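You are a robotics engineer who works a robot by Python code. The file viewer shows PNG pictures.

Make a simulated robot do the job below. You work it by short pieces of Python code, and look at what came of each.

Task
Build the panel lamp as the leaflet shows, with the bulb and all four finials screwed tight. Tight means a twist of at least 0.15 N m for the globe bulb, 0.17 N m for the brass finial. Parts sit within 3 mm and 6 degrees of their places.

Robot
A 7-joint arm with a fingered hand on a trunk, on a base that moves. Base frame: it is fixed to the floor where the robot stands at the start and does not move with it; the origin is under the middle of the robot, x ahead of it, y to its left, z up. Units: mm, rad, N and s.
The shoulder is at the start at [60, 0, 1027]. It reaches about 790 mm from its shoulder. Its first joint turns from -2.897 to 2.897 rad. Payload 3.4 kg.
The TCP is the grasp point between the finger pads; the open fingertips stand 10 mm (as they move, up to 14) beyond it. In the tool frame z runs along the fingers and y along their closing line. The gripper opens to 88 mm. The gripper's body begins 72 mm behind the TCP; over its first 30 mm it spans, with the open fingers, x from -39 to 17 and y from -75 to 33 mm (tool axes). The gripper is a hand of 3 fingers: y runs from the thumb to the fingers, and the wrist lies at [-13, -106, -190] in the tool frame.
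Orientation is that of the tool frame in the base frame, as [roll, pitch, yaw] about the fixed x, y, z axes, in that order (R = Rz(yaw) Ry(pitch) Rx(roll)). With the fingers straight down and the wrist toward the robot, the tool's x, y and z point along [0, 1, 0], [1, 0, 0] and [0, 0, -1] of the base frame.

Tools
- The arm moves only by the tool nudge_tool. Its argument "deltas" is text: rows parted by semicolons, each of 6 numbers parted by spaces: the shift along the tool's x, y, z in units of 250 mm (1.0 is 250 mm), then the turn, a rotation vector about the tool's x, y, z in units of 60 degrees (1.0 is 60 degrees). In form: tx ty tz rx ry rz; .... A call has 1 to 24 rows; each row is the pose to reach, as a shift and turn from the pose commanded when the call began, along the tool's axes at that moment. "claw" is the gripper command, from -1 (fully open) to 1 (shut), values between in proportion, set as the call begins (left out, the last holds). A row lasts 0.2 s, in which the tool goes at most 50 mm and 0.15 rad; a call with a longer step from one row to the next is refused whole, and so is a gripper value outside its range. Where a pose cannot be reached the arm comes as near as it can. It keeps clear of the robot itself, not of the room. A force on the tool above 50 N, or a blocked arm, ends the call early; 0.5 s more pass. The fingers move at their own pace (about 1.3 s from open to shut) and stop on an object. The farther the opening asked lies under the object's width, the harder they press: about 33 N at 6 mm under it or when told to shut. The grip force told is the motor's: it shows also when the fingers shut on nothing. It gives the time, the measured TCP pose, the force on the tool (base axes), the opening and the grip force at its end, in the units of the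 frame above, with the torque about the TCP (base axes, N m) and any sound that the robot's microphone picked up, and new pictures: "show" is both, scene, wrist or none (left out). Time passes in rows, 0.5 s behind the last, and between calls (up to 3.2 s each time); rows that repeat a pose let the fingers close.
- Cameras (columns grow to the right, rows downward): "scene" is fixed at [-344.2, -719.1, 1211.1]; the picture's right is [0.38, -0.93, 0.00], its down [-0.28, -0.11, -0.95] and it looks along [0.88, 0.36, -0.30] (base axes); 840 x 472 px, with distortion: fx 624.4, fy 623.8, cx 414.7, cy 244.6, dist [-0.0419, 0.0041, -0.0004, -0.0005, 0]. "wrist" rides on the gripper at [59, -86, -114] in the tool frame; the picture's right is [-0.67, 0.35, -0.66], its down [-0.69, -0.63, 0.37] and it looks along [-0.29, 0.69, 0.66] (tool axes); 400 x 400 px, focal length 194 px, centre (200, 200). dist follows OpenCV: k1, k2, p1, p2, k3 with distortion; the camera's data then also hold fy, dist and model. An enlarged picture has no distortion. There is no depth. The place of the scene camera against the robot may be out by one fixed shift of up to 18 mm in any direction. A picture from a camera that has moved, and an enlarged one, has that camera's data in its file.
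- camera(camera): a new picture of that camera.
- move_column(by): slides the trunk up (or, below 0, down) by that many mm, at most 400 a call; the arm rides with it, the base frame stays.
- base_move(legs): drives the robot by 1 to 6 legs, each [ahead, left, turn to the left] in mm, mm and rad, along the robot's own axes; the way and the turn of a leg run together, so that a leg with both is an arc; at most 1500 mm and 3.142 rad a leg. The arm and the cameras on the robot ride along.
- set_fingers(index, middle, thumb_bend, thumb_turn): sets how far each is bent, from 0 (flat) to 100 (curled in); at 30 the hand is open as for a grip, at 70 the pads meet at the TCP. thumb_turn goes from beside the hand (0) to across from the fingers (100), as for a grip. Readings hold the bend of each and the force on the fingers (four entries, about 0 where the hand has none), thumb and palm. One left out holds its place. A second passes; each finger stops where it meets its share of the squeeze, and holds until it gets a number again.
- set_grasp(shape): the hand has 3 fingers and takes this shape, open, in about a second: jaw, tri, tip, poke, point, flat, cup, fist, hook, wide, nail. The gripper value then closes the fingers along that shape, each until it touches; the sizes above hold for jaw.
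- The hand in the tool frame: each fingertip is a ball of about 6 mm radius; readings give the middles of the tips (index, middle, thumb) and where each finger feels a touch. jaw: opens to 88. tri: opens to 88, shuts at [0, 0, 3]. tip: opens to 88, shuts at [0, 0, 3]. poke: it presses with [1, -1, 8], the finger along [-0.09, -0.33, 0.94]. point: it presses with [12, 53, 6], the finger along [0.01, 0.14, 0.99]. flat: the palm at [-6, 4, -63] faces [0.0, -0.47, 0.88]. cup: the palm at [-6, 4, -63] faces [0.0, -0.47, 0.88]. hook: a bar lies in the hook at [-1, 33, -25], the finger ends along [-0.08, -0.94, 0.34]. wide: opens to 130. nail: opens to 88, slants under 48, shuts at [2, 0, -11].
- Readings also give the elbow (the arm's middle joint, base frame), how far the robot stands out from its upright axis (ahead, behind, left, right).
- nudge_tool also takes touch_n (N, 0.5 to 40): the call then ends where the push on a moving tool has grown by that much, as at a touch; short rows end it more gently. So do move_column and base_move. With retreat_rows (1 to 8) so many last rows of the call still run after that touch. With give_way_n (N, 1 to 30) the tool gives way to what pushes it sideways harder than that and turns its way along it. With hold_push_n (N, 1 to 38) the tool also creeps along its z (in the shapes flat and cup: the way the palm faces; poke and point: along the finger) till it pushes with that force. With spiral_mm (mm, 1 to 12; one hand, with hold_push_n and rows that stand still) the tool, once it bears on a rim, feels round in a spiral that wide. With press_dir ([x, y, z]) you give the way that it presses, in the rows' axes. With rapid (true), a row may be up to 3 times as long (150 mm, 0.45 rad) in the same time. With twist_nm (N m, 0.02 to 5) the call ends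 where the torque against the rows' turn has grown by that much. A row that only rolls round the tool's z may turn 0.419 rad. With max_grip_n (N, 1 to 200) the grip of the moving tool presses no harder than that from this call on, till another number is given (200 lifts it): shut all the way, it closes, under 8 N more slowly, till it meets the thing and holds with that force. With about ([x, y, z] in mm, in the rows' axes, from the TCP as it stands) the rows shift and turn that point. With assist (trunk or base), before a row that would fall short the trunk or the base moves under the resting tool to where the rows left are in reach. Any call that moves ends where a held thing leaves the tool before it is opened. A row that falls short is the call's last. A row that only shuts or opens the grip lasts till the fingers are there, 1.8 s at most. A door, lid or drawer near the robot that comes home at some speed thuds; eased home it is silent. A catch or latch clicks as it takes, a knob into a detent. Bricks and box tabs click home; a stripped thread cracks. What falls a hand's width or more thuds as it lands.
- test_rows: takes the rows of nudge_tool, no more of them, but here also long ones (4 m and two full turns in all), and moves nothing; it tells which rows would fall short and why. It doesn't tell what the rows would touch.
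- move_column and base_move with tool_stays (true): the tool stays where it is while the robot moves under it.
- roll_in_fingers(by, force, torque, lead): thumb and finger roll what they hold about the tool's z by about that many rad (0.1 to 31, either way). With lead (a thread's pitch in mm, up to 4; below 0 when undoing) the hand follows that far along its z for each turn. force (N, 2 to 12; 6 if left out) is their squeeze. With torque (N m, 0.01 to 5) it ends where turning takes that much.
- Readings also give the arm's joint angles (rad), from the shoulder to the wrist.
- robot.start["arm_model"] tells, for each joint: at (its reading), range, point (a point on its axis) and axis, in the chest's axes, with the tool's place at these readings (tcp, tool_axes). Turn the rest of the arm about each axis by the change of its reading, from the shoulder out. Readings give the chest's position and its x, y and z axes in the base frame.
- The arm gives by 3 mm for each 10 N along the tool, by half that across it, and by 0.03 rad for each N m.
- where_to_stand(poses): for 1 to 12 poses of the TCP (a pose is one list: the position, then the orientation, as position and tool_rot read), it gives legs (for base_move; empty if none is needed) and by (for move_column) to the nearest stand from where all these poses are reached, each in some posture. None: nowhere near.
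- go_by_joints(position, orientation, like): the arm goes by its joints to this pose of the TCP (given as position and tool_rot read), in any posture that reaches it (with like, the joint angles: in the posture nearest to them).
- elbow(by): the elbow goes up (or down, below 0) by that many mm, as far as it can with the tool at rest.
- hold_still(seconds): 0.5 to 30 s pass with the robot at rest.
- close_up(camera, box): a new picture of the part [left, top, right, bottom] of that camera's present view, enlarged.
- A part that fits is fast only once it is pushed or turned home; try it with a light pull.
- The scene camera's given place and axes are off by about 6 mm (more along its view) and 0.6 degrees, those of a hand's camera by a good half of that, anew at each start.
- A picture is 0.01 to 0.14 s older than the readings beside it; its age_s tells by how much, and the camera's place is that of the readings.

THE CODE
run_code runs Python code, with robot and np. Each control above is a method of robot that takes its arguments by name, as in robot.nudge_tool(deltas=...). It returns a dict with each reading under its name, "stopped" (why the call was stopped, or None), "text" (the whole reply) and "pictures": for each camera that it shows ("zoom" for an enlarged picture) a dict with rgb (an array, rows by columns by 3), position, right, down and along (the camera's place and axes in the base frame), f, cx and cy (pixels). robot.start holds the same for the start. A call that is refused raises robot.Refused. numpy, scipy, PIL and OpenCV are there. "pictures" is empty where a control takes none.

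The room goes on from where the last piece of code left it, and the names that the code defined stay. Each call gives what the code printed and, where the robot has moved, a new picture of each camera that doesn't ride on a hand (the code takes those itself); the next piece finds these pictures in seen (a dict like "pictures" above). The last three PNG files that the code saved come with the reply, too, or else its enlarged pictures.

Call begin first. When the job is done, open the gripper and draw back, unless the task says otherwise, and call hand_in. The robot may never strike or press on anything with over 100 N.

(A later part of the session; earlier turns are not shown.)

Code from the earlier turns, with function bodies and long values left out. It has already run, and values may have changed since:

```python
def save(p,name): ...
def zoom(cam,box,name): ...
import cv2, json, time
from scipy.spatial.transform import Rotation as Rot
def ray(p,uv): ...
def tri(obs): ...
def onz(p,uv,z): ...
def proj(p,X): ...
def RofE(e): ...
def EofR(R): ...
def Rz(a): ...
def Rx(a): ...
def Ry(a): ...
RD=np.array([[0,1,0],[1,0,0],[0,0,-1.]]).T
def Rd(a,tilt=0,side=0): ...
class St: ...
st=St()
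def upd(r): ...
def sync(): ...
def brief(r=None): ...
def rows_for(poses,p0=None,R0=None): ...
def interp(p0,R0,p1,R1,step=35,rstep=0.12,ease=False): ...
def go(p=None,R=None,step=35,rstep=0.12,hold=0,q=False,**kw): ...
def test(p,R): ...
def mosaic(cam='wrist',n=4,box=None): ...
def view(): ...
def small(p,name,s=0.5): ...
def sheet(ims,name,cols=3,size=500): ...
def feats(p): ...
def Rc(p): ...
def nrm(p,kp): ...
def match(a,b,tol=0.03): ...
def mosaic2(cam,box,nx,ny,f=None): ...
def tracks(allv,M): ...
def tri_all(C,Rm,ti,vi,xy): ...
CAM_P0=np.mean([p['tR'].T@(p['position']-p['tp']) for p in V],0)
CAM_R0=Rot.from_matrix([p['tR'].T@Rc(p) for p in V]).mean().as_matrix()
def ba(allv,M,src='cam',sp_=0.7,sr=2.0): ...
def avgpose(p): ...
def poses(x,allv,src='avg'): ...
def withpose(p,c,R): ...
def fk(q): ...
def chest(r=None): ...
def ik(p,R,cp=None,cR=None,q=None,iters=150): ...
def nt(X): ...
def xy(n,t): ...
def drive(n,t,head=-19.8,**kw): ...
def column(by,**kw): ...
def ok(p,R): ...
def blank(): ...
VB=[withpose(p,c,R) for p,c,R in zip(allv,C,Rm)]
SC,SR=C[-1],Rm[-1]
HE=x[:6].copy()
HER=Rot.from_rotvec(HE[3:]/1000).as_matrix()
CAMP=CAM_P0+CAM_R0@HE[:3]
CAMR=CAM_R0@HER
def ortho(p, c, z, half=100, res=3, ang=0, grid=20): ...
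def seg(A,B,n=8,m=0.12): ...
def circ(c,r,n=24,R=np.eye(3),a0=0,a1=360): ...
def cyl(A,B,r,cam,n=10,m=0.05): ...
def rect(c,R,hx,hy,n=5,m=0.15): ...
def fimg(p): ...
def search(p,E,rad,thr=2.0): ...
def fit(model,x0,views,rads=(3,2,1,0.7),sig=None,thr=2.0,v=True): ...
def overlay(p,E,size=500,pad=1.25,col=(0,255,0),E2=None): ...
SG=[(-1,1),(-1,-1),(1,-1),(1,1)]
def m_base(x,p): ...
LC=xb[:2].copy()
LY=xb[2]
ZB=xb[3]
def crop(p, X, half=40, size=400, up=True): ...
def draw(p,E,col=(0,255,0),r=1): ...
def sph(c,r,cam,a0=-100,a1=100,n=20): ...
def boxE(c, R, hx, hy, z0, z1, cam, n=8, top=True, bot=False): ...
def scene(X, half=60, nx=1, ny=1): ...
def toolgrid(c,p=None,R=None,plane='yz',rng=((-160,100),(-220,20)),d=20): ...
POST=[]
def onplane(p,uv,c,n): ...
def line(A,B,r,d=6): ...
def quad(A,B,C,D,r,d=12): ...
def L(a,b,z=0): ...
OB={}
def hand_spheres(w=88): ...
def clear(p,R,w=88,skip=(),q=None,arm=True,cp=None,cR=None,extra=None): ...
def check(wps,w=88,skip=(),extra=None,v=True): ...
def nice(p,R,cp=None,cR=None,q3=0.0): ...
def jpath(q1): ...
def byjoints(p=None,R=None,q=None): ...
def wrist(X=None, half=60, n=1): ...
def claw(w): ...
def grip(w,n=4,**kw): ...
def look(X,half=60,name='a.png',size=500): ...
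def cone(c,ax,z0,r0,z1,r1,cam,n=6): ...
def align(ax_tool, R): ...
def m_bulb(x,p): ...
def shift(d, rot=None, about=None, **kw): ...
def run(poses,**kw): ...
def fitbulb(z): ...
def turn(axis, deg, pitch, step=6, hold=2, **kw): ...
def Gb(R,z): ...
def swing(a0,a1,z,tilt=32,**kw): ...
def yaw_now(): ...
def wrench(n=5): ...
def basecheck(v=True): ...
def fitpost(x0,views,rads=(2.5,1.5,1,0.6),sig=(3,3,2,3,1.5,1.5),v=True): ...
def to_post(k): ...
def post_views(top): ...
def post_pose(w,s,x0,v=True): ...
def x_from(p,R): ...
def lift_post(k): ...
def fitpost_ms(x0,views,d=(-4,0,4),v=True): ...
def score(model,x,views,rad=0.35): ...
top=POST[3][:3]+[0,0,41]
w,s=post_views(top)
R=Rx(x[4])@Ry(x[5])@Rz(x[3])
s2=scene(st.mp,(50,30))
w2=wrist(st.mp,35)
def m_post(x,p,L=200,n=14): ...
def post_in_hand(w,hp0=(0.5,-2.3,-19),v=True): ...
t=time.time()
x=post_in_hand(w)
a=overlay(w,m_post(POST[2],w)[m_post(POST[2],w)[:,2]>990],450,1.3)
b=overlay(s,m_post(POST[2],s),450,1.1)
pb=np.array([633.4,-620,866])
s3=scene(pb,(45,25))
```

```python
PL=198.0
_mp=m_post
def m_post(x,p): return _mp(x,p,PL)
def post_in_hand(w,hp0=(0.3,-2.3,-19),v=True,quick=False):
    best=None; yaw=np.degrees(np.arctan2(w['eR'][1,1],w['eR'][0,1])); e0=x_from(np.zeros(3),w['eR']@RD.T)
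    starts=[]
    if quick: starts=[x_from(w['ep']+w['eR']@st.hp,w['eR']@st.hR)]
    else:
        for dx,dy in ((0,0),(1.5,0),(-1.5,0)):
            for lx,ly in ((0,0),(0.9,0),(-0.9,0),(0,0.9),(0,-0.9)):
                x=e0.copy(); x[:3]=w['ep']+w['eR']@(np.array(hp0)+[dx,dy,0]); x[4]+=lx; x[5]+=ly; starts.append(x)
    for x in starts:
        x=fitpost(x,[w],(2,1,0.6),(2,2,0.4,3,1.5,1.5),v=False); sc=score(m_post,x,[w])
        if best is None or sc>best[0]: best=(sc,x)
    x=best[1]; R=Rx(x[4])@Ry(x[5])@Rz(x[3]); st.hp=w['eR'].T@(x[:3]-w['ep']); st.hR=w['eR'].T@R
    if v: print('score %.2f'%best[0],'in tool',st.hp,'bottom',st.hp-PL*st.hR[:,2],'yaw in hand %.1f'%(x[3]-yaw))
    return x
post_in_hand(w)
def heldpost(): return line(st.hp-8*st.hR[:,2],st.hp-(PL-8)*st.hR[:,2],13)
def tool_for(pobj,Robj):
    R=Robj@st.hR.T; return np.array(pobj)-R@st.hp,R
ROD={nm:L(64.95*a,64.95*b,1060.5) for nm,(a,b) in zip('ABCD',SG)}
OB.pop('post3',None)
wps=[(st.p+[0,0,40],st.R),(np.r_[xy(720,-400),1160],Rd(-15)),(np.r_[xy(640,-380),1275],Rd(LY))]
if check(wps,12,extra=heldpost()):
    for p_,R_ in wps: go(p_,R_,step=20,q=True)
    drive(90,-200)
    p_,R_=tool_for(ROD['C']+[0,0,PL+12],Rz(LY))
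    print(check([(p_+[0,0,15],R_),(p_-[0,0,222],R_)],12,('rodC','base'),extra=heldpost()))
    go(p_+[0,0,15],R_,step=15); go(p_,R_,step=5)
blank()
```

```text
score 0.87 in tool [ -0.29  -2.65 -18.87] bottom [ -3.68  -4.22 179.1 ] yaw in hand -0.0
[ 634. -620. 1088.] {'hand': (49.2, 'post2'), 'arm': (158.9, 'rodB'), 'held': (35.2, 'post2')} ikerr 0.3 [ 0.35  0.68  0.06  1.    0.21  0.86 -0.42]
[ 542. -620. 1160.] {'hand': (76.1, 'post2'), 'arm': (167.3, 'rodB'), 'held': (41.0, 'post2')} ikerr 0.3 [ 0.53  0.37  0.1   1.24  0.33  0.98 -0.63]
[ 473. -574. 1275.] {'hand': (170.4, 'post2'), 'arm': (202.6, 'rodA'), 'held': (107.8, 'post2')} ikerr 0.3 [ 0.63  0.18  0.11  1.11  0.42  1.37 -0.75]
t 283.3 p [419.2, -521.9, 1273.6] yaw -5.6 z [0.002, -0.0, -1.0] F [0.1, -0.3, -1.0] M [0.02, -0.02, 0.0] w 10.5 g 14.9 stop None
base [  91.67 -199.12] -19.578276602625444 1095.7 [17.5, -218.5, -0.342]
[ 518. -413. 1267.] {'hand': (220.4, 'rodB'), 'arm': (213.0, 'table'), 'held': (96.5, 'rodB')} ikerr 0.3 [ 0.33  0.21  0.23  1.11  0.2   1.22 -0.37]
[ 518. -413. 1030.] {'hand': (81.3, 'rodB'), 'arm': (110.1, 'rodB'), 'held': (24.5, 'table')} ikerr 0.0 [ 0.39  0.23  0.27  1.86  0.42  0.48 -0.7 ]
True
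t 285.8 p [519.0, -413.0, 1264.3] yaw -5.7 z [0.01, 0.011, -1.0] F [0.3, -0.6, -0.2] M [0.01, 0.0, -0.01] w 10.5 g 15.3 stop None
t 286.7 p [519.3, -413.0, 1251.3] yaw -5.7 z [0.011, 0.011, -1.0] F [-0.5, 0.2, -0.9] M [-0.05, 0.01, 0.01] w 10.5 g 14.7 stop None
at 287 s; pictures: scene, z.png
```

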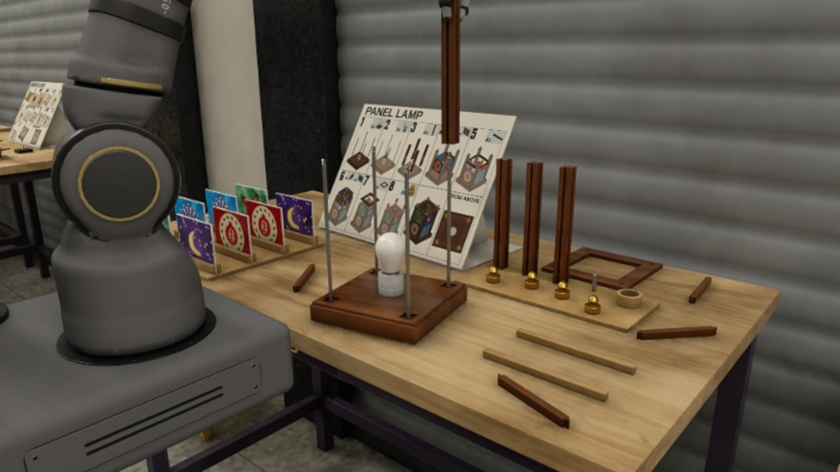

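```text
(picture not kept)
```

```python
PLACED={}
def static_edges(p):
    cam=p['position']; R=Rz(LY); E=[]
    for nm,(a,b) in zip('ABCD',SG):
        o=L(64.92*a,64.92*b,0)
        if nm in PLACED:
            q={'position':cam,'cam':'x'}; h=st.holding; st.holding=False; E.append(m_post(PLACED[nm],q)); st.holding=h
        else:
            E.append(rect(o+[0,0,ZB],R,10.43,10.43)); E.append(cyl(o+[0,0,870],o+[0,0,1052],2.64,cam,16))
    E.append(sph([*LC,924.0],22.4,cam,-110,110,20))
    return np.vstack(E)
def refine(w,E=None,rads=(3,2,1,0.6),sp_=1.2,sr=2.5,v=True):
    E=static_edges(w) if E is None else E; c=np.array(w['position'])
    def m(x,p):
        Q=Rot.from_rotvec(x[3:]/1000).as_matrix(); return np.c_[c+(E[:,:3]-c-x[:3])@Q,E[:,3:]@Q]
    x=fit(m,np.zeros(6),[w],rads,[sp_]*3+[sr]*3,v=False); Q=Rot.from_rotvec(x[3:]/1000).as_matrix()
    q=withpose(w,c+x[:3],Q@Rc(w)); q['eR']=Q@w['eR']; q['ep']=c+x[:3]+Q@(w['ep']-c)
    if v: print('refine',x,'med %.2f'%fit.med)
    return q
def wbox(pts,pad=12,zoom=5.5):
    base=dict(position=st.mp+st.mR@CAMP,right=st.mR@CAMR[:,0],down=st.mR@CAMR[:,1],along=st.mR@CAMR[:,2],f=194.2,cx=200,cy=200)
    uv=proj(base,np.array(pts,float)); lo=np.clip(uv.min(0)-pad,0,400); hi=np.clip(uv.max(0)+pad,0,400); d=400/zoom
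    nx,ny=[int(np.ceil(k/d)) for k in hi-lo]; c=(lo+hi)/2; h=np.array([nx,ny])*d/2; h=np.minimum(h,200); c=np.clip(c,h,400-h)
    p=mosaic2('wrist',[*(c-h),*(c+h)],nx,ny); c,R=avgpose(p)
    p['ep']=c-R@CAM_R0.T@CAM_P0; p['eR']=R@CAM_R0.T
    return withpose(p,c+R@HE[:3],R@HER)
LAMPPTS=[L(80*a,80*b,z) for a,b in SG for z in (853,1060)]
def measure_post(nm,show=False):
    top=st.mp+st.mR@st.hp
    w=refine(wbox(LAMPPTS+[top+[15,15,0],top-[15,15,0]])); xw=post_in_hand(w,quick=True)
    R=Rx(xw[4])@Ry(xw[5])@Rz(xw[3]); bw=xw[:3]-PL*R[:,2]
    s=scene(bw+[0,0,35],(100,60)); s.pop('_l',None)
    xs=fitpost(xw,[s],(2,1,0.6),(.5,.5,1,1,.2,.2),v=False); Rs=Rx(xs[4])@Ry(xs[5])@Rz(xs[3]); bs=xs[:3]-PL*Rs[:,2]
    # rod top as the scene camera sees it
    o=ROD[nm]; a=o-SC; lat=np.cross(a,[0,0,1.]); lat/=np.linalg.norm(lat)
    dr=fit(lambda x,p:cyl(o+lat*x[0]-[0,0,25],o+lat*x[0]-[0,0,1],2.64,SC,10),[0],[s],(1,0.6),[0.5],v=False)[0]
    dw=bw-o; ds=(bs-o)@lat-dr
    d=dw+lat*(ds-dw@lat)*0.7; d[2]=bs[2]-o[2]
    print('wrist',dw,'lat %.2f'%(dw@lat),'scene lat %.2f (rod %.2f)'%(ds,dr),'-> d',d,'lean',xw[4:],'yaw %.1f'%(xw[3]-LY))
    if show: sheet([overlay(w,np.vstack([m_post(xw,w),static_edges(w)]),650,1.05),draw(crop(s,o+[0,0,10],30,650),m_post(xs,s))],'a.png',2,650)
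    return d,xw,bw
d,xw,bw=measure_post('C',True)
```

```text
refine [-0.88 -0.2  -0.66  1.47 -0.76  0.44] med 0.08
score 0.86 in tool [ -0.11  -2.86 -18.76] bottom [ -3.18  -3.61 179.21] yaw in hand -0.5
wrist [ 1.92 -1.33 10.46] lat 1.90 scene lat 1.01 (rod 0.05) -> d [ 1.72 -0.75 10.45] lean [-0.2  -0.44] yaw -0.6
at 287 s; pictures: a.png
```

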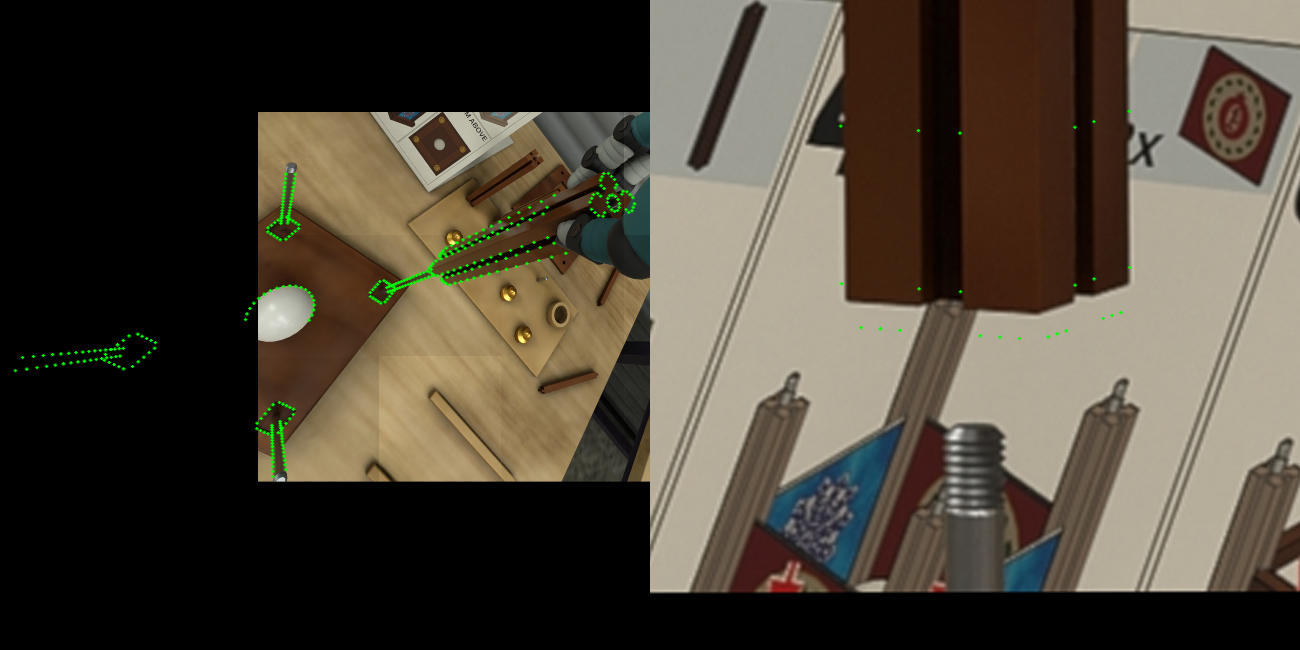

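```python
st.holding=False
for k in (0,1,2):
    vs=[VB[j] for j in (15,1,2,3,8,12,13)]
    for p in vs: p.pop('_l',None)
    for L0 in (195,198):
        fit(lambda x,p:_mp(np.r_[x[:3],-18.6,0,0],p,x[3]),[*POST[k][:3],L0],vs,(2,1.2,0.7))
s=scene([*POST[1][:2],835],(45,25)); s2=scene([*POST[1][:2],1025],(45,25))
sheet([draw(crop(s,[*POST[1][:2],830],20,400),_mp(POST[1],s,196)),draw(crop(s2,[*POST[1][:2],1025],20,400),_mp(POST[1],s,196))],'a.png',2,400)
st.holding=True
```

```text
fit [ 691.   -449.97 1025.29  195.89] sd [0.07 0.04 0.06 0.15] n 869 med 0.19
fit [ 691.   -449.97 1025.29  195.89] sd [0.07 0.04 0.06 0.15] n 869 med 0.19
fit [ 671.76 -506.68 1025.26  195.54] sd [0.06 0.04 0.06 0.15] n 995 med 0.19
fit [ 671.76 -506.68 1025.26  195.54] sd [0.06 0.04 0.06 0.15] n 995 med 0.19
fit [ 652.44 -563.52 1025.3   195.48] sd [0.06 0.05 0.06 0.15] n 1016 med 0.19
fit [ 652.44 -563.52 1025.3   195.48] sd [0.06 0.05 0.06 0.15] n 1016 med 0.19
at 287 s; pictures: a.png
```

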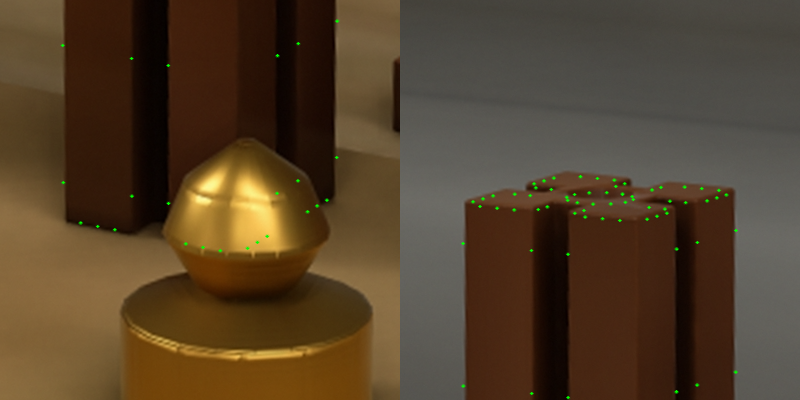

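```python
PL=195.8
def correct_post(nm,gap,d,xw,bw,lean=True):
    R=Rx(xw[4])@Ry(xw[5])@Rz(xw[3])
    return shift([-d[0],-d[1],gap-d[2]],Rz(LY)@R.T if lean else None,bw,step=3,hold=1,q=True)
d,xw,bw=measure_post('C')
for gap in (6,3,2):
    correct_post('C',gap,d,xw,bw,gap>4); d,xw,bw=measure_post('C',gap==2)
```

```text
refine [-0.88 -0.19 -0.64  1.46 -0.75  0.44] med 0.09
score 0.85 in tool [ -0.15  -2.81 -18.68] bottom [ -2.81  -4.11 177.1 ] yaw in hand -0.7
wrist [ 1.43 -0.94 12.59] lat 1.36 scene lat 0.97 (rod 0.04) -> d [ 1.34 -0.68 12.87] lean [-0.07 -0.28] yaw -0.8
refine [ 0.08 -0.65 -0.05  1.49  0.02 -0.28] med 0.09
score 0.85 in tool [ -0.17  -2.75 -18.61] bottom [ -2.87  -4.12 177.17] yaw in hand -0.7
wrist [-1.26  0.36  5.3 ] lat -0.76 scene lat -1.20 (rod -0.01) -> d [-1.36  0.65  5.89] lean [0.07 0.36] yaw 0.1
refine [ 0.12 -0.14 -0.19  1.05 -0.5   1.24] med 0.07
score 0.86 in tool [ -0.21  -2.68 -18.54] bottom [ -2.99  -4.09 177.24] yaw in hand -0.7
wrist [-0.4  -1.18  2.73] lat 0.98 scene lat 0.46 (rod 0.01) -> d [-0.52 -0.84  3.3 ] lean [0.08 0.38] yaw 0.1
refine [-0.79 -0.07  0.3   1.42 -0.85  0.24] med 0.08
score 0.83 in tool [ -0.26  -2.58 -18.47] bottom [ -3.01  -4.11 177.31] yaw in hand -0.6
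wrist [ 0.49 -0.2   1.43] lat 0.35 scene lat -0.11 (rod -0.01) -> d [0.39 0.1  2.03] lean [0.09 0.42] yaw 0.1
at 289 s; pictures: scene, a.png
```

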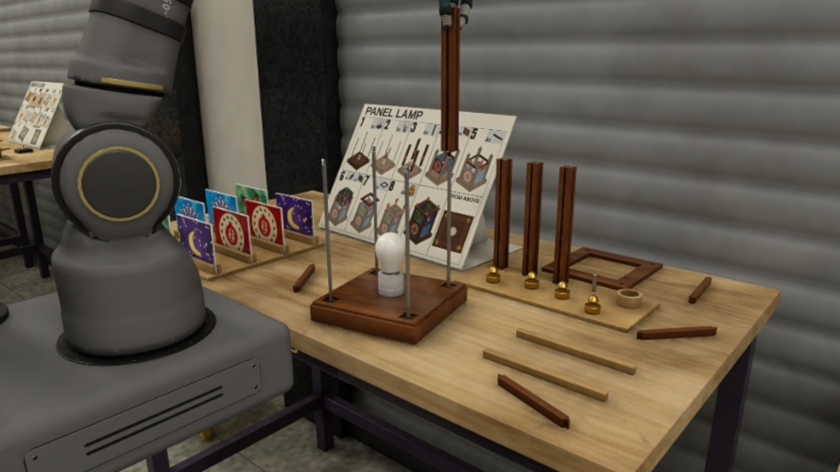

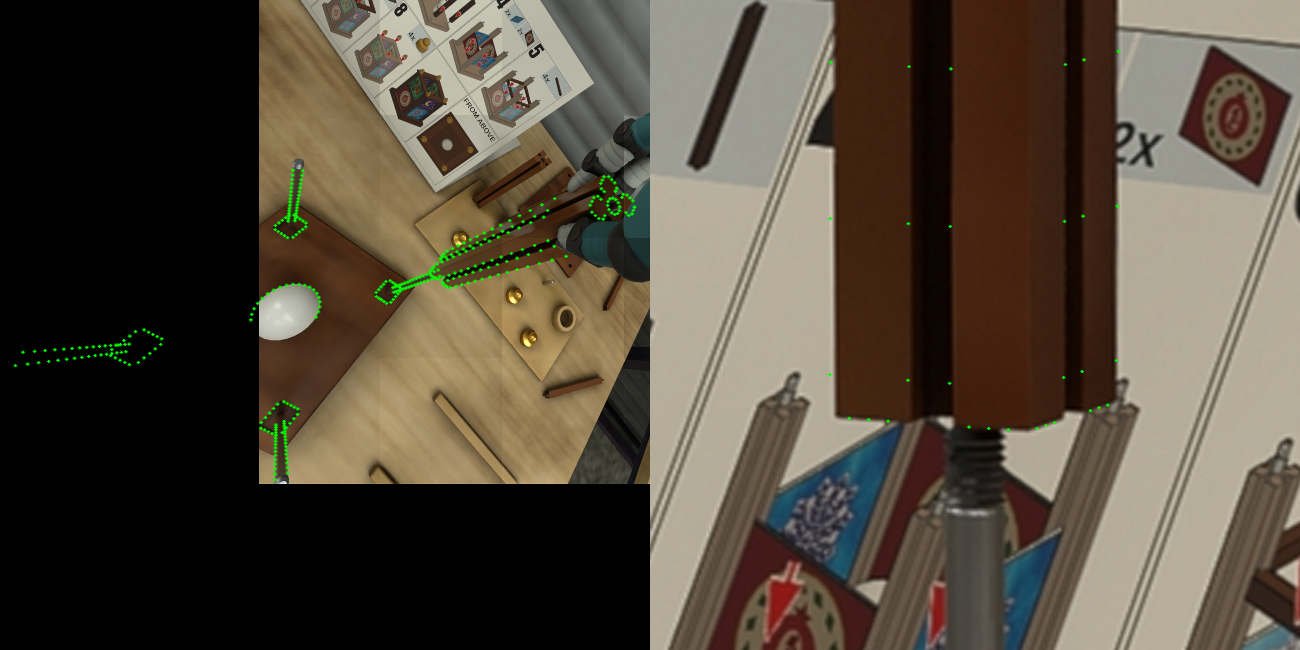

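```python
r=shift([-0.2,0,-16],step=1,touch_n=3,hold=2); print(r.get('mean force'))
s=scene(ROD['C'],(60,35)); save(crop(s,ROD['C'],30,350),'a.png')
```

```text
t 292.9 p [521.0, -412.4, 1222.4] yaw -4.8 z [0.002, 0.013, -1.0] F [0.1, -0.4, -0.3] M [-0.04, -0.01, 0.02] w 10.1 g 14.7 stop None
[-0.16, 0.37, -0.56]
at 293 s; pictures: scene, a.png
```

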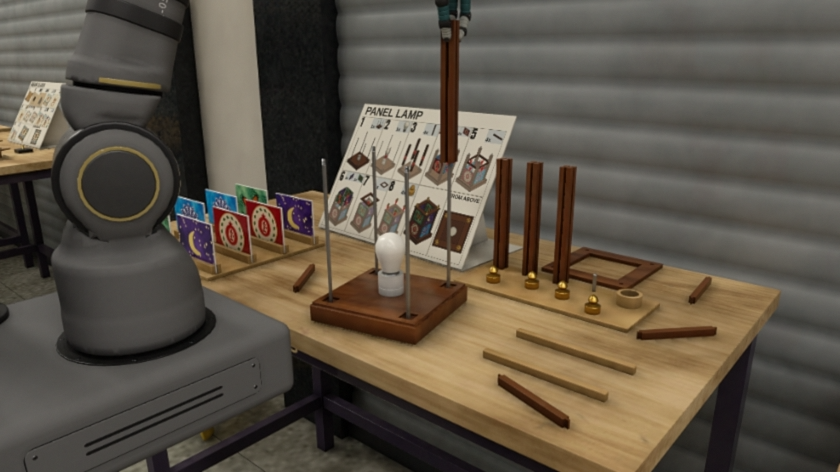

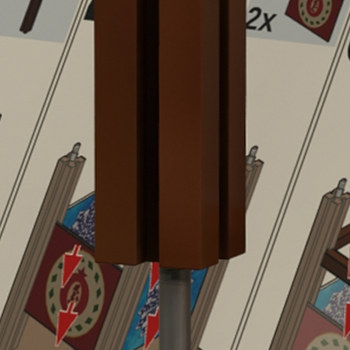

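```python
def descend(nm,ztarget,n=3):
    # slide the held post down until its foot is at ztarget, easing side forces
    z=st.mp+st.mR@st.hp; dz=ztarget+PL-z[2]
    for k in range(n):
        top=st.p+st.R@st.hp
        F=np.array(st.last.get('mean force',[0,0,0])); side=np.clip(F[:2]*0.3,-1,1)*(np.linalg.norm(F[:2])>1)
        r=shift([*side,dz/n],step=6,touch_n=5,hold=3); print('   ',r.get('mean force'),'top off',(st.mp+st.mR@st.hp-ROD[nm])[:2])
        if r['stopped']: return False
    return True
R=Rx(xw[4])@Ry(xw[5]); shift([0,0,-5],R.T,ROD['C']-[0,0,8],step=3,q=True)
descend('C',857)
def seat_look(nm):
    o=np.r_[ROD[nm][:2],856]; s=scene(o+[0,0,10],(55,32)); w=wrist(o,35)
    sheet([crop(w,o,25,400),crop(s,o,25,400)],'a.png',2,400)
seat_look('C')
w=refine(wbox(LAMPPTS+[st.mp])); xw=post_in_hand(w,quick=True); print(xw,xw[3]-LY)
```

```text
t 296.9 p [517.7, -412.4, 1157.0] yaw -4.8 z [0.008, 0.017, -1.0] F [0.9, -0.4, -0.1] M [-0.05, -0.04, 0.0] w 10.2 g 14.8 stop None
    [0.05, -0.2, -0.16] top off [-0.29  0.25]
t 300.1 p [518.5, -413.4, 1096.5] yaw -4.8 z [0.008, 0.017, -1.0] F [-0.1, -1.6, -0.3] M [-0.03, 0.01, -0.01] w 10.2 g 14.8 stop None
    [0.21, -1.0, 0.27] top off [ 0.51 -0.75]
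t 303.3 p [520.2, -412.2, 1035.5] yaw -4.7 z [0.007, 0.018, -1.0] F [-0.6, -2.0, 0.7] M [0.01, 0.02, 0.01] w 10.1 g 14.8 stop None
    [0.0, -1.73, 0.47] top off [2.23 0.43]
refine [-1.42  0.02  0.88  0.73 -1.01  0.13] med 0.08
score 0.88 in tool [ -0.67  -2.41 -18.4 ] bottom [ -3.64  -5.19 177.36] yaw in hand 0.7
[ 515.88 -413.29 1054.33   -4.11    0.22    0.31] 1.4279929774897333
at 303 s; pictures: scene, a.png
```

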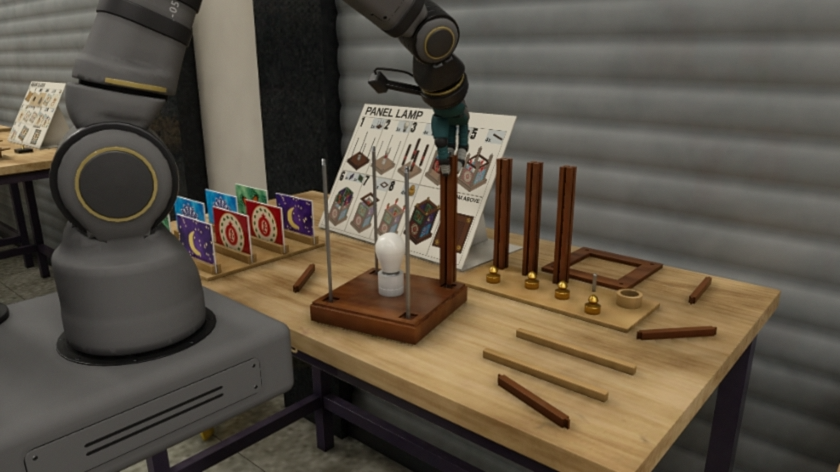

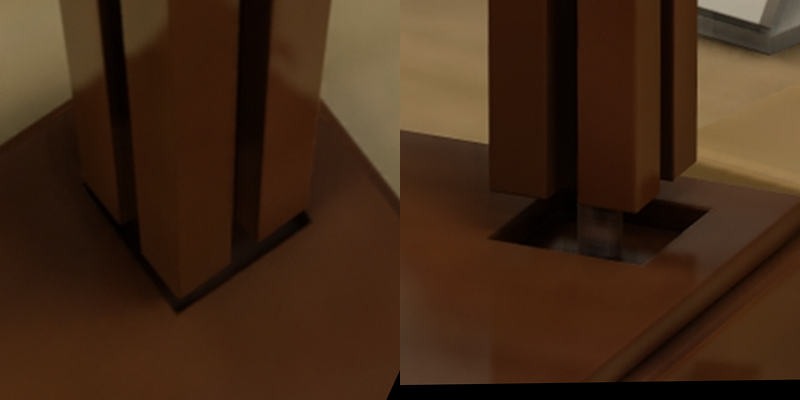

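```python
shift([-0.6,0.5,0],Rz(-0.9),ROD['C'],q=True)
r=shift([0,0,-16],step=1,touch_n=4)
r=upd(robot.hold_still(seconds=0.5)); print(r['mean force'],'top z',(st.mp+st.mR@st.hp)[2])
seat_look('C')
```

```text
t 307.2 p [518.3, -412.8, 1024.3] yaw -5.7 z [0.011, 0.017, -1.0] F [0.2, -1.1, 2.8] M [-0.01, 0.0, 0.03] w 11.1 g 15.4 stop stopped in row 13: the force on the tool changed by as much as was asked; the commanded pose now lies on the row's line, as far along as the tool got
[0.99, -1.34, 2.03] top z 1042.6615460276096
at 308 s; pictures: scene, a.png
```

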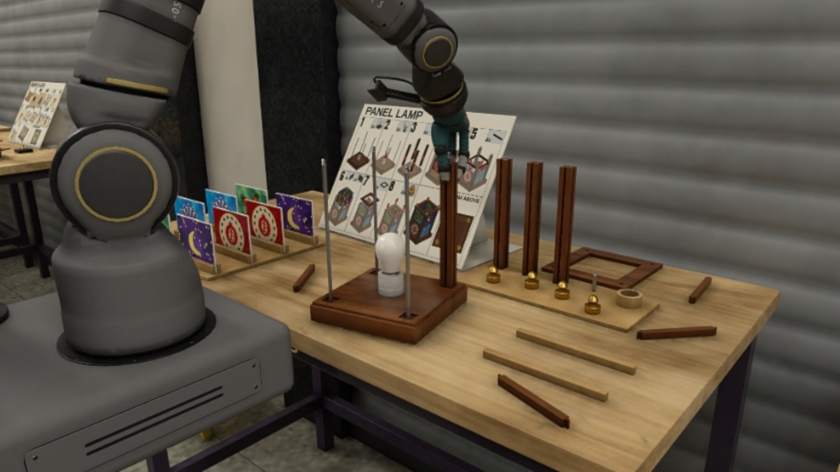

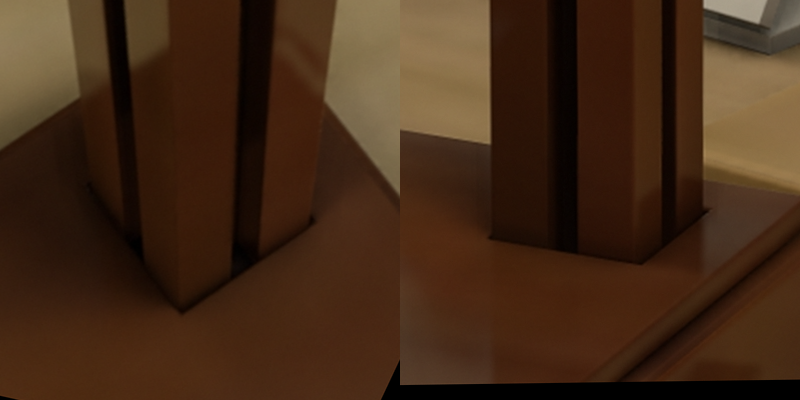

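```python
def release_post(nm):
    grip(44,5); st.holding=False
    go(st.p+[0,0,50],step=12,q=True)
    s=scene(ROD[nm]-[0,0,100],(110,120),1,2); w=wrist(ROD[nm]-[0,0,30],60)
    x=fitpost([*ROD[nm][:2],1044,LY,0,0],[s],(2,1,0.6),(.3,.3,2,1,.1,.1)); PLACED[nm]=np.r_[ROD[nm][:2],x[2],LY,0,0]
    OB['P'+nm]=line([*ROD[nm][:2],860],[*ROD[nm][:2],1034],13)
    basecheck(); go(st.p+[0,0,50],q=True)
    return s,w
s,w=release_post('C')
sheet([crop(w,ROD['C']-[0,0,15],25,400),crop(s,ROD['C']-[0,0,15],25,400)],'b.png',2,400)
def fetch_post(k):
    go(np.r_[xy(nt(st.p)[0],nt(st.p)[1]),1130],Rd(-18.6),q=True)
    drive(160,-230)
    w,s,G=to_post(k)
    st.holding=False; w.pop('_l',None)
    xw=fitpost(POST[k],[w],(2.5,1.5,1,0.6),(2,2,.7,1,.1,.1),v=False); t=w['eR'].T@(xw[:3]-w['ep']); print('seen in tool',t,'med %.2f'%fit.med)
    e=t-[0.0,-1.2,t[2]]
    if np.linalg.norm(e)>0.9 and np.linalg.norm(e)<4: shift(w['eR']@e*0.8,q=True)
    grip(0,7,max_grip_n=15); st.holding=True
    go(st.p+[0,0,8],step=2,q=True); go(st.p+[0,0,42],step=6)
    OB.pop('post%d'%k,None)
    w=wrist(st.mp-[0,0,40],75,2); x=post_in_hand(w)
    save({'rgb':overlay(w,m_post(x,w),450,1.1)},'a.png')
fetch_post(2)
```

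```text
t 309.9 p [518.1, -412.3, 1023.9] yaw -5.7 z [0.011, 0.017, -1.0] F [0.6, 0.1, 0.8] M [0.02, 0.0, 0.0] w 44.5 g 0.0 stop None
   ff [0.1, 0.0, 0.1, 0.1, 0.0, 0.0] tips [[8.0, 27.8, 3.7], [-6.7, 28.0, 3.2], [0.7, -28.5, 2.2]] bend [50.0, 50.0, 50.0, 100.0]
fit [ 515.15 -412.69 1045.51   -5.      0.04    0.01] sd [0.29 0.17 0.11 0.73 0.06 0.1 ] n 133 med 0.13
base moved [ 0.2   0.05 -0.01] med 0.05
t 314.7 p [570.7, -463.6, 1130.6] yaw -18.9 z [0.003, 0.001, -1.0] F [0.7, 0.4, 0.3] M [0.0, -0.02, -0.03] w 44.5 g 0.1 stop None
base [ 159.76 -229.13] -19.68157272189187 1096.2 [73.7, -265.2, -0.346]
[ 653. -563. 1083.] {'hand': (63.2, 'post1'), 'arm': (169.5, 'rodB')} ikerr 0.0 [ 0.29  0.61  0.16  1.13  0.06  0.77 -0.24]
[ 653. -563. 1008.] {'hand': (41.6, 'post1'), 'arm': (137.3, 'rodC')} ikerr 0.3 [ 0.31  0.67  0.17  1.29  0.07  0.56 -0.27]
t 318.6 p [652.9, -563.4, 1008.8] yaw -18.9 z [0.003, -0.001, -1.0] F [0.1, 0.3, 0.4] M [-0.01, 0.02, 0.0] w 45.7 g 0.0 stop None
post in tool [ -0.28  -0.2  -16.95] [[8.1, 28.3, 2.5], [-7.0, 29.2, 3.0], [0.1, -30.0, 1.8]]
seen in tool [ -0.06   0.15 -16.51] med 0.17
t 322.3 p [653.9, -564.6, 1006.9] yaw -18.9 z [0.003, -0.001, -1.0] F [0.5, 0.1, 0.3] M [-0.03, -0.02, -0.02] w 11.1 g 14.7 stop None
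   ff [7.3, 5.3, 0.0, 0.0, 12.8, 0.0] tips [[7.1, 7.7, 4.1], [-6.4, 9.4, 3.2], [0.1, -14.9, 1.6]] bend [67.0, 67.0, 61.0, 100.0]
t 325.6 p [653.5, -564.3, 1058.7] yaw -18.4 z [-0.006, -0.002, -1.0] F [0.7, 0.2, -1.2] M [0.02, -0.01, -0.01] w 8.1 g 11.6 stop None
score 0.70 in tool [ -1.6   -4.12 -18.95] bottom [ -0.79  -1.83 176.84] yaw in hand 1.7
at 326 s; pictures: scene, b.png, a.png
```

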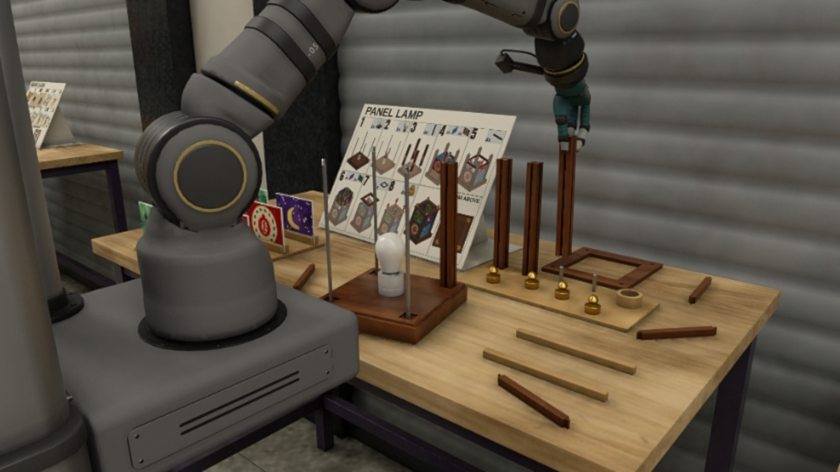

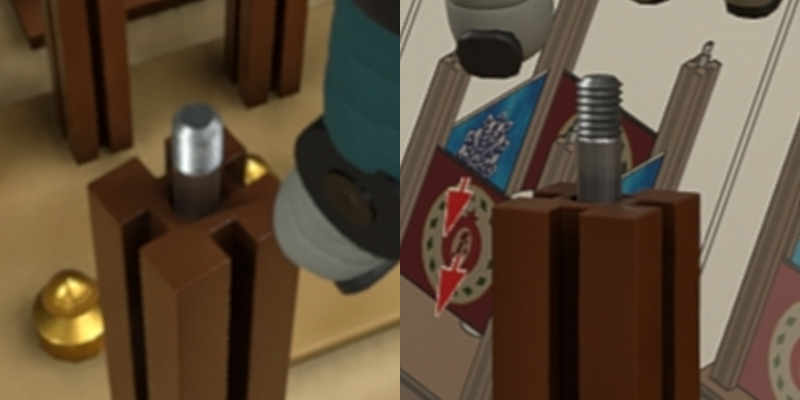

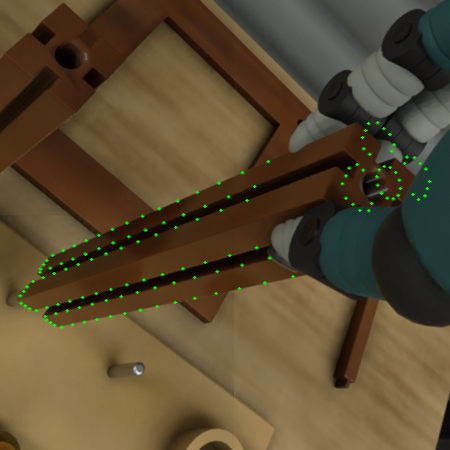

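```python
r=upd(robot.hold_still(seconds=1)); print(r['grip_width'],r['finger forces'],r['fingertips'],r.get('touch'))
def post_in_hand(w,hp0=(0.3,-2.3,-18),v=True,quick=False,dzs=(0,)):
    best=None; yaw=np.degrees(np.arctan2(w['eR'][1,1],w['eR'][0,1])); e0=x_from(np.zeros(3),w['eR']@RD.T)
    starts=[]
    if quick: starts=[x_from(w['ep']+w['eR']@st.hp,w['eR']@st.hR)]
    else:
        for dz in dzs:
            for lx,ly in ((0,0),(0.9,0),(-0.9,0),(0,0.9),(0,-0.9)):
                x=e0.copy(); x[:3]=w['ep']+w['eR']@(np.array(hp0)+[0,0,dz]); x[4]+=lx; x[5]+=ly; starts.append(x)
    for x in starts:
        x=fitpost(x,[w],(2,1,0.6),(2,2,1.0,3,1.5,1.5),v=False); sc=score(m_post,x,[w])
        if best is None or sc>best[0]: best=(sc,x)
    x=best[1]; R=Rx(x[4])@Ry(x[5])@Rz(x[3]); st.hp=w['eR'].T@(x[:3]-w['ep']); st.hR=w['eR'].T@R; st.sc=best[0]
    if v: print('score %.2f'%best[0],'in tool',st.hp,'bottom',st.hp-PL*st.hR[:,2],'yaw in hand %.1f'%(x[3]-yaw))
    return x
w=wrist(st.mp-[0,0,40],75,2); x=post_in_hand(w,dzs=(0,2,4,6,8))
s2=scene(st.mp,(50,30)); w2=wrist(st.mp,35)
sheet([overlay(w,m_post(x,w),400,1.1),crop(w2,st.mp,30,400),crop(s2,st.mp,30,400)],'a.png',3,400)
```

```text
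8.1 [7.0, 3.3, 0.0, 0.1, 24.4, 0.0] [[6.9, 7.2, 4.6], [-6.5, 8.4, 3.1], [0.1, -13.8, 2.2]] [[7.0, 2.1, 3.3], [-7.1, 4.1, 3.6], [-1.1, -14.9, 2.1]]
score 0.85 in tool [ -1.17  -4.75 -15.36] bottom [ -1.37  -0.91 180.4 ] yaw in hand 1.7
at 327 s; pictures: scene, a.png
```

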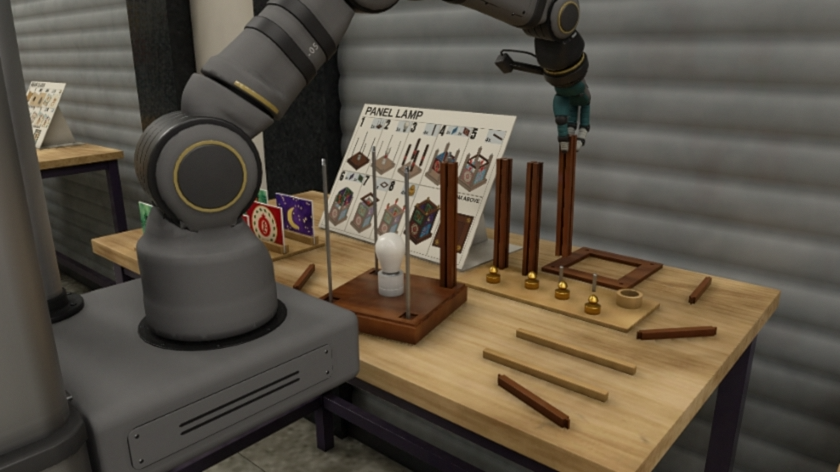

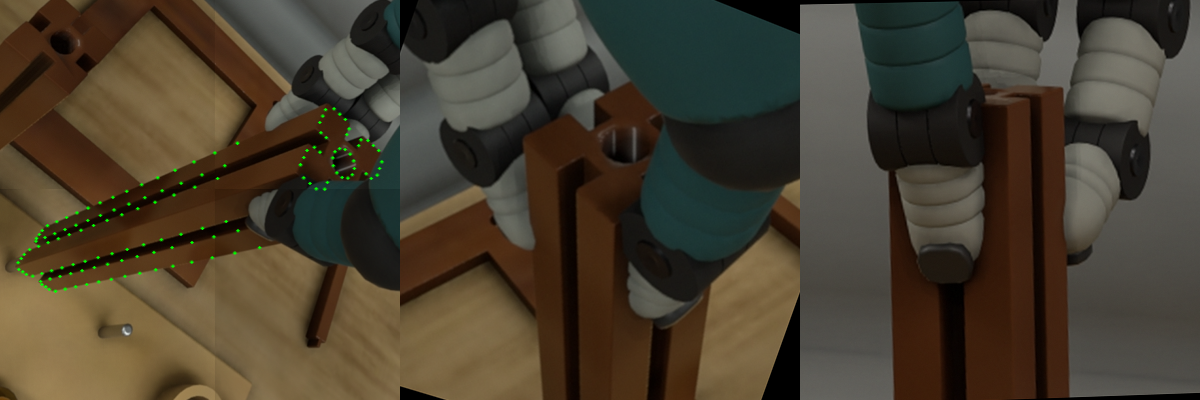

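```python
grip(0,4,max_grip_n=10)
def carry_post(nm,base):
    wps=[(st.p+[0,0,30],st.R),(np.r_[xy(720,min(nt(st.p)[1],-290)),1170],Rd(-15)),(np.r_[xy(650,-330),1275],Rd(LY))]
    assert check(wps,12,extra=heldpost())
    for p_,R_ in wps: go(p_,R_,step=20,q=True)
    drive(*base)
    p_,R_=tool_for(ROD[nm]+[0,0,PL+14],Rz(LY))
    assert check([(p_+[0,0,15],R_),(p_-[0,0,222],R_)],12,('rod'+nm,'base'),extra=heldpost())
    go(p_+[0,0,15],R_,step=15,q=True); go(p_,R_,step=5)
    w=wrist(st.mp-[0,0,40],75,2); x=post_in_hand(w,st.hp,dzs=(0,1.5))
def servo_post(nm):
    d,xw,bw=measure_post(nm)
    for i,gap in enumerate((7,3.5,2.5,2.5,2.5)):
        correct_post(nm,gap,d*[1,1,1] if i<1 else d*[.8,.8,1],xw,bw,gap>4); d,xw,bw=measure_post(nm,True)
        if gap<3 and np.linalg.norm(d[:2])<0.55: break
    return d,xw,bw
carry_post('D',(90,-170))
d,xw,bw=servo_post('D')
```

```text
t 327.6 p [653.4, -564.2, 1058.7] yaw -18.4 z [-0.006, -0.002, -1.0] F [-0.1, -0.6, -0.3] M [0.02, -0.01, -0.02] w 8.9 g 9.9 stop None
   ff [6.9, 2.3, 0.1, 0.0, 23.3, 0.0] tips [[7.8, 7.4, 3.0], [-7.9, 8.0, 2.0], [0.6, -13.7, 2.6]] bend [69.0, 69.0, 63.0, 100.0]
[ 654. -564. 1088.] {'hand': (56.9, 'post1'), 'arm': (168.4, 'rodB'), 'held': (35.1, 'post1')} ikerr 0.3 [ 0.29  0.61  0.15  1.11  0.06  0.79 -0.24]
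[ 573. -534. 1170.] {'hand': (74.9, 'post1'), 'arm': (176.7, 'rodB'), 'held': (35.9, 'post1')} ikerr 0.0 [ 0.42  0.24  0.2   1.38  0.18  0.91 -0.38]
[ 500. -531. 1275.] {'hand': (163.2, 'rodC'), 'arm': (205.2, 'rodA'), 'held': (86.2, 'post1')} ikerr 0.0 [ 0.56  0.13  0.18  1.18  0.35  1.31 -0.63]
t 333.6 p [453.9, -452.7, 1276.8] yaw -5.4 z [0.001, -0.002, -1.0] F [-0.2, 0.1, -0.5] M [0.01, 0.0, 0.01] w 8.4 g 9.7 stop None
base [  89.13 -172.29] -19.57827554502854 1096.6 [26.5, -192.3, -0.341]
[ 532. -283. 1270.] {'hand': (204.1, 'rodC'), 'arm': (213.9, 'table'), 'held': (44.3, 'rodC')} ikerr 0.3 [ 0.2   0.11  0.39  1.22 -0.02  1.19 -0.04]
[ 532. -283. 1033.] {'hand': (87.6, 'rodA'), 'arm': (116.9, 'rodA'), 'held': (26.5, 'table')} ikerr 0.0 [ 0.21  0.14  0.37  1.97 -0.02  0.42 -0.06]
t 337.6 p [531.6, -282.7, 1256.4] yaw -7.4 z [-0.021, 0.001, -1.0] F [0.2, 0.4, -1.3] M [0.01, 0.0, 0.03] w 8.3 g 10.3 stop None
score 0.81 in tool [ -0.58  -4.46 -15.16] bottom [ -2.56  -0.26 180.58] yaw in hand 2.5
refine [-0.2  -0.   -0.13  0.28 -0.55  0.42] med 0.14
score 0.85 in tool [ -0.58  -4.46 -15.18] bottom [ -2.55  -0.26 180.57] yaw in hand 2.8
wrist [-0.52 -1.64 14.75] lat 1.23 scene lat 0.29 (rod -0.01) -> d [-0.81 -1.04 15.82] lean [-0.71  0.04] yaw 1.0
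refine [-0.64 -0.42  0.09 -0.13 -0.68 -0.16] med 0.13
score 0.84 in tool [ -0.53  -4.48 -15.19] bottom [ -2.67  -0.31 180.55] yaw in hand 2.9
wrist [ 1.49 -0.56  4.95] lat 1.17 scene lat 0.17 (rod 0.00) -> d [1.18 0.07 6.07] lean [-0.15 -0.17] yaw 0.6
refine [-0.14  0.02  0.95  0.61  0.27  0.2 ] med 0.13
score 0.85 in tool [ -0.52  -4.46 -15.18] bottom [ -2.77  -0.42 180.57] yaw in hand 3.0
wrist [-0.48 -0.65  2.54] lat 0.37 scene lat -0.59 (rod 0.01) -> d [-0.78 -0.05  3.76] lean [-0.17 -0.21] yaw 0.7
refine [-1.01  0.02  1.13  0.48  0.45  0.46] med 0.13
score 0.35 in tool [ -0.34  -4.17 -15.3 ] bottom [ -3.51  -0.98 180.44] yaw in hand 4.9
wrist [-0.9  -1.42  1.25] lat 0.87 scene lat 0.03 (rod -0.03) -> d [-1.16 -0.89  1.84] lean [-0.42  0.13] yaw 2.5
refine [-0.7  -0.07  0.64  0.79  0.14  0.34] med 0.13
score 0.85 in tool [ -0.39  -3.89 -15.1 ] bottom [ -5.27  -3.29 180.63] yaw in hand 4.6
wrist [-2.53 -1.87  1.65] lat 0.55 scene lat -0.42 (rod 0.00) -> d [-2.83 -1.26  2.69] lean [-0.83  0.93] yaw 2.3
refine [-0.77 -0.85  0.76  0.5  -0.17 -0.15] med 0.13
score 0.85 in tool [ -0.46  -3.82 -15.02] bottom [ -5.3   -3.27 180.72] yaw in hand 4.7
wrist [-0.39 -1.06  1.06] lat 0.78 scene lat -0.11 (rod 0.00) -> d [-0.67 -0.5   2.18] lean [-0.86  1.  ] yaw 2.3
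at 341 s; pictures: scene, a.png
```

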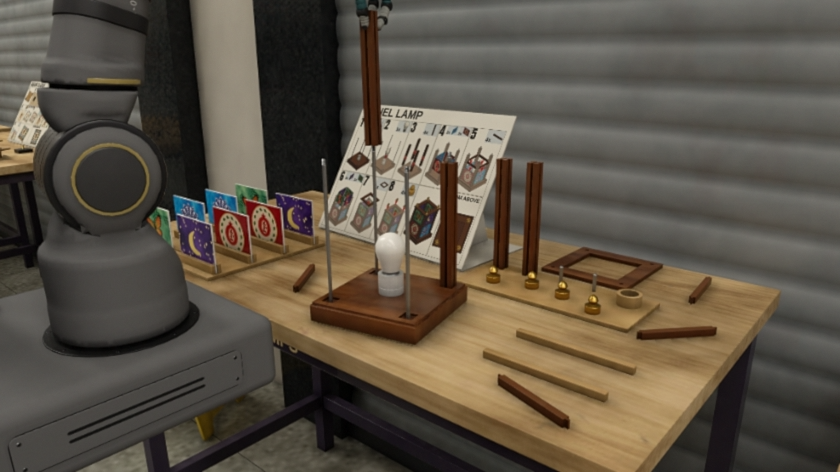

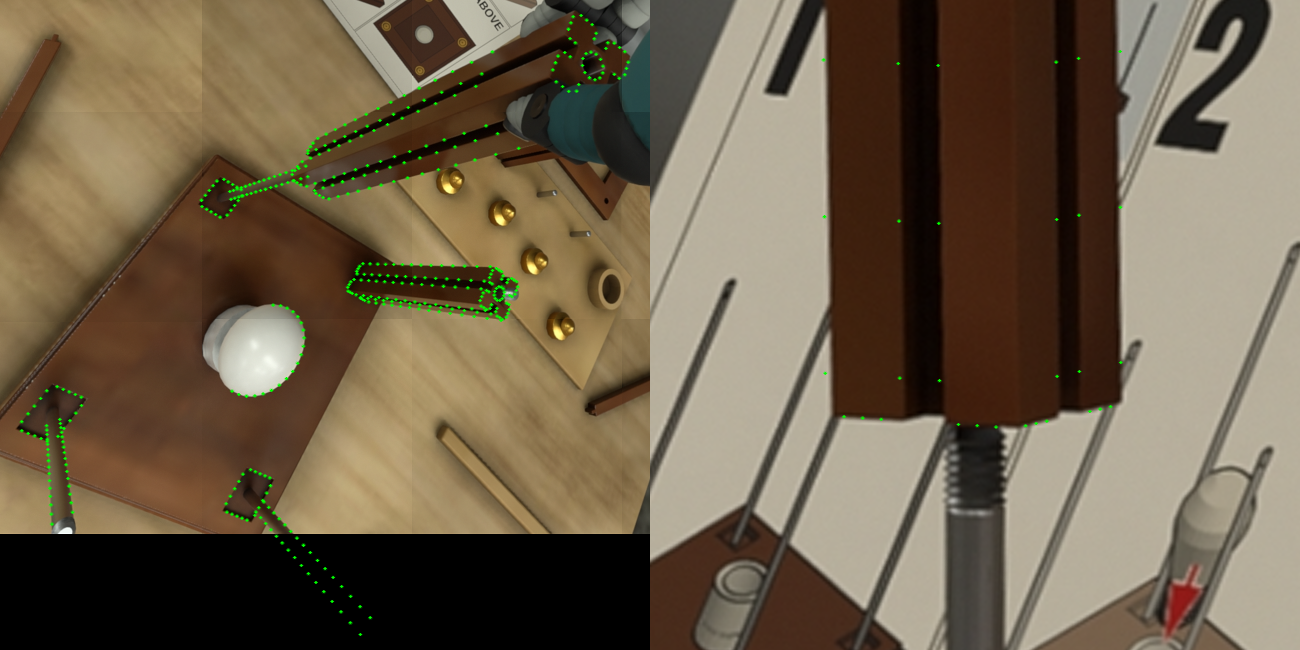

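```python
def thread_post(nm,d):
    shift([-0.7*d[0],-0.7*d[1],0],q=True)
    r=shift([0,0,-16],step=1,touch_n=2.5,hold=2); print(r.get('mean force'))
    return not r['stopped']
def finish_post(nm):
    w=refine(wbox(LAMPPTS+[st.mp]),v=False); xw=post_in_hand(w,quick=True)
    if st.sc<0.7: xw=post_in_hand(w,st.hp)
    R=Rx(xw[4])@Ry(xw[5])@Rz(xw[3]); shift([0,0,-5],Rz(LY)@R.T,ROD[nm]-[0,0,8],step=3,q=True)
    if not descend(nm,857): return False
    for i in range(2):
        w=refine(wbox(LAMPPTS+[st.mp]),v=False); xw=post_in_hand(w,quick=True)
        if st.sc<0.7: xw=post_in_hand(w,st.hp)
        off=xw[:2]-ROD[nm][:2]; print('top off',off,'yaw %.1f'%(xw[3]-LY),'z',xw[2])
        if abs(xw[3]-LY)<0.8 and np.linalg.norm(off)<1: break
        shift([*(-0.6*off),0],Rz(-(xw[3]-LY)*0.8),ROD[nm],q=True)
    z0=st.mp[2]
    r=shift([0,0,-16],step=1,touch_n=4)
    r=upd(robot.hold_still(seconds=0.5)); print(r['mean force'],'top z',xw[2]+st.mp[2]-z0)
    seat_look(nm); return True
if thread_post('D',d): finish_post('D')
```

```text
t 345.1 p [535.6, -281.2, 1227.1] yaw -7.9 z [-0.018, 0.012, -1.0] F [-0.7, 0.3, 0.2] M [0.0, 0.0, -0.02] w 8.4 g 9.6 stop None
[-0.02, 0.38, -0.08]
score 0.85 in tool [ -1.03  -3.75 -15.07] bottom [ -5.64  -3.57 180.67] yaw in hand 3.0
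t 349.4 p [531.7, -284.3, 1158.5] yaw -8.9 z [0.001, 0.024, -1.0] F [-0.2, 0.0, -0.8] M [-0.01, 0.01, -0.02] w 8.8 g 9.9 stop None
    [-0.28, 0.17, -0.42] top off [ 0.05 -1.38]
t 352.6 p [533.3, -283.8, 1099.3] yaw -8.9 z [0.001, 0.024, -1.0] F [0.9, -1.6, 0.2] M [-0.01, 0.05, 0.0] w 9.4 g 9.9 stop None
    [1.0, -0.81, 0.7] top off [ 1.65 -0.88]
t 355.8 p [532.7, -283.3, 1037.1] yaw -8.9 z [0.001, 0.024, -1.0] F [1.1, -2.6, 2.1] M [0.01, 0.03, 0.02] w 9.2 g 10.0 stop None
    [0.95, -2.61, 0.95] top off [ 1.05 -0.38]
score 0.87 in tool [ -0.8   -3.39 -15.21] bottom [ -4.5   -4.95 180.55] yaw in hand 4.5
top off [1.47 0.21] yaw 1.2 z 1053.5265966366176
score 0.87 in tool [ -0.67  -3.26 -15.26] bottom [ -4.42  -4.68 180.5 ] yaw in hand 2.8
top off [ 1.49 -0.55] yaw -1.4 z 1053.1646995650956
t 360.3 p [532.7, -283.3, 1027.8] yaw -8.8 z [0.002, 0.024, -1.0] F [2.4, -1.5, -0.2] M [0.0, 0.0, 0.0] w 9.8 g 10.0 stop stopped in row 15: the force on the tool changed by as much as was asked; the commanded pose now lies on the row's line, as far along as the tool got
[3.3, -1.56, 0.39] top z 1043.7646995650957
at 361 s; pictures: scene, a.png
```

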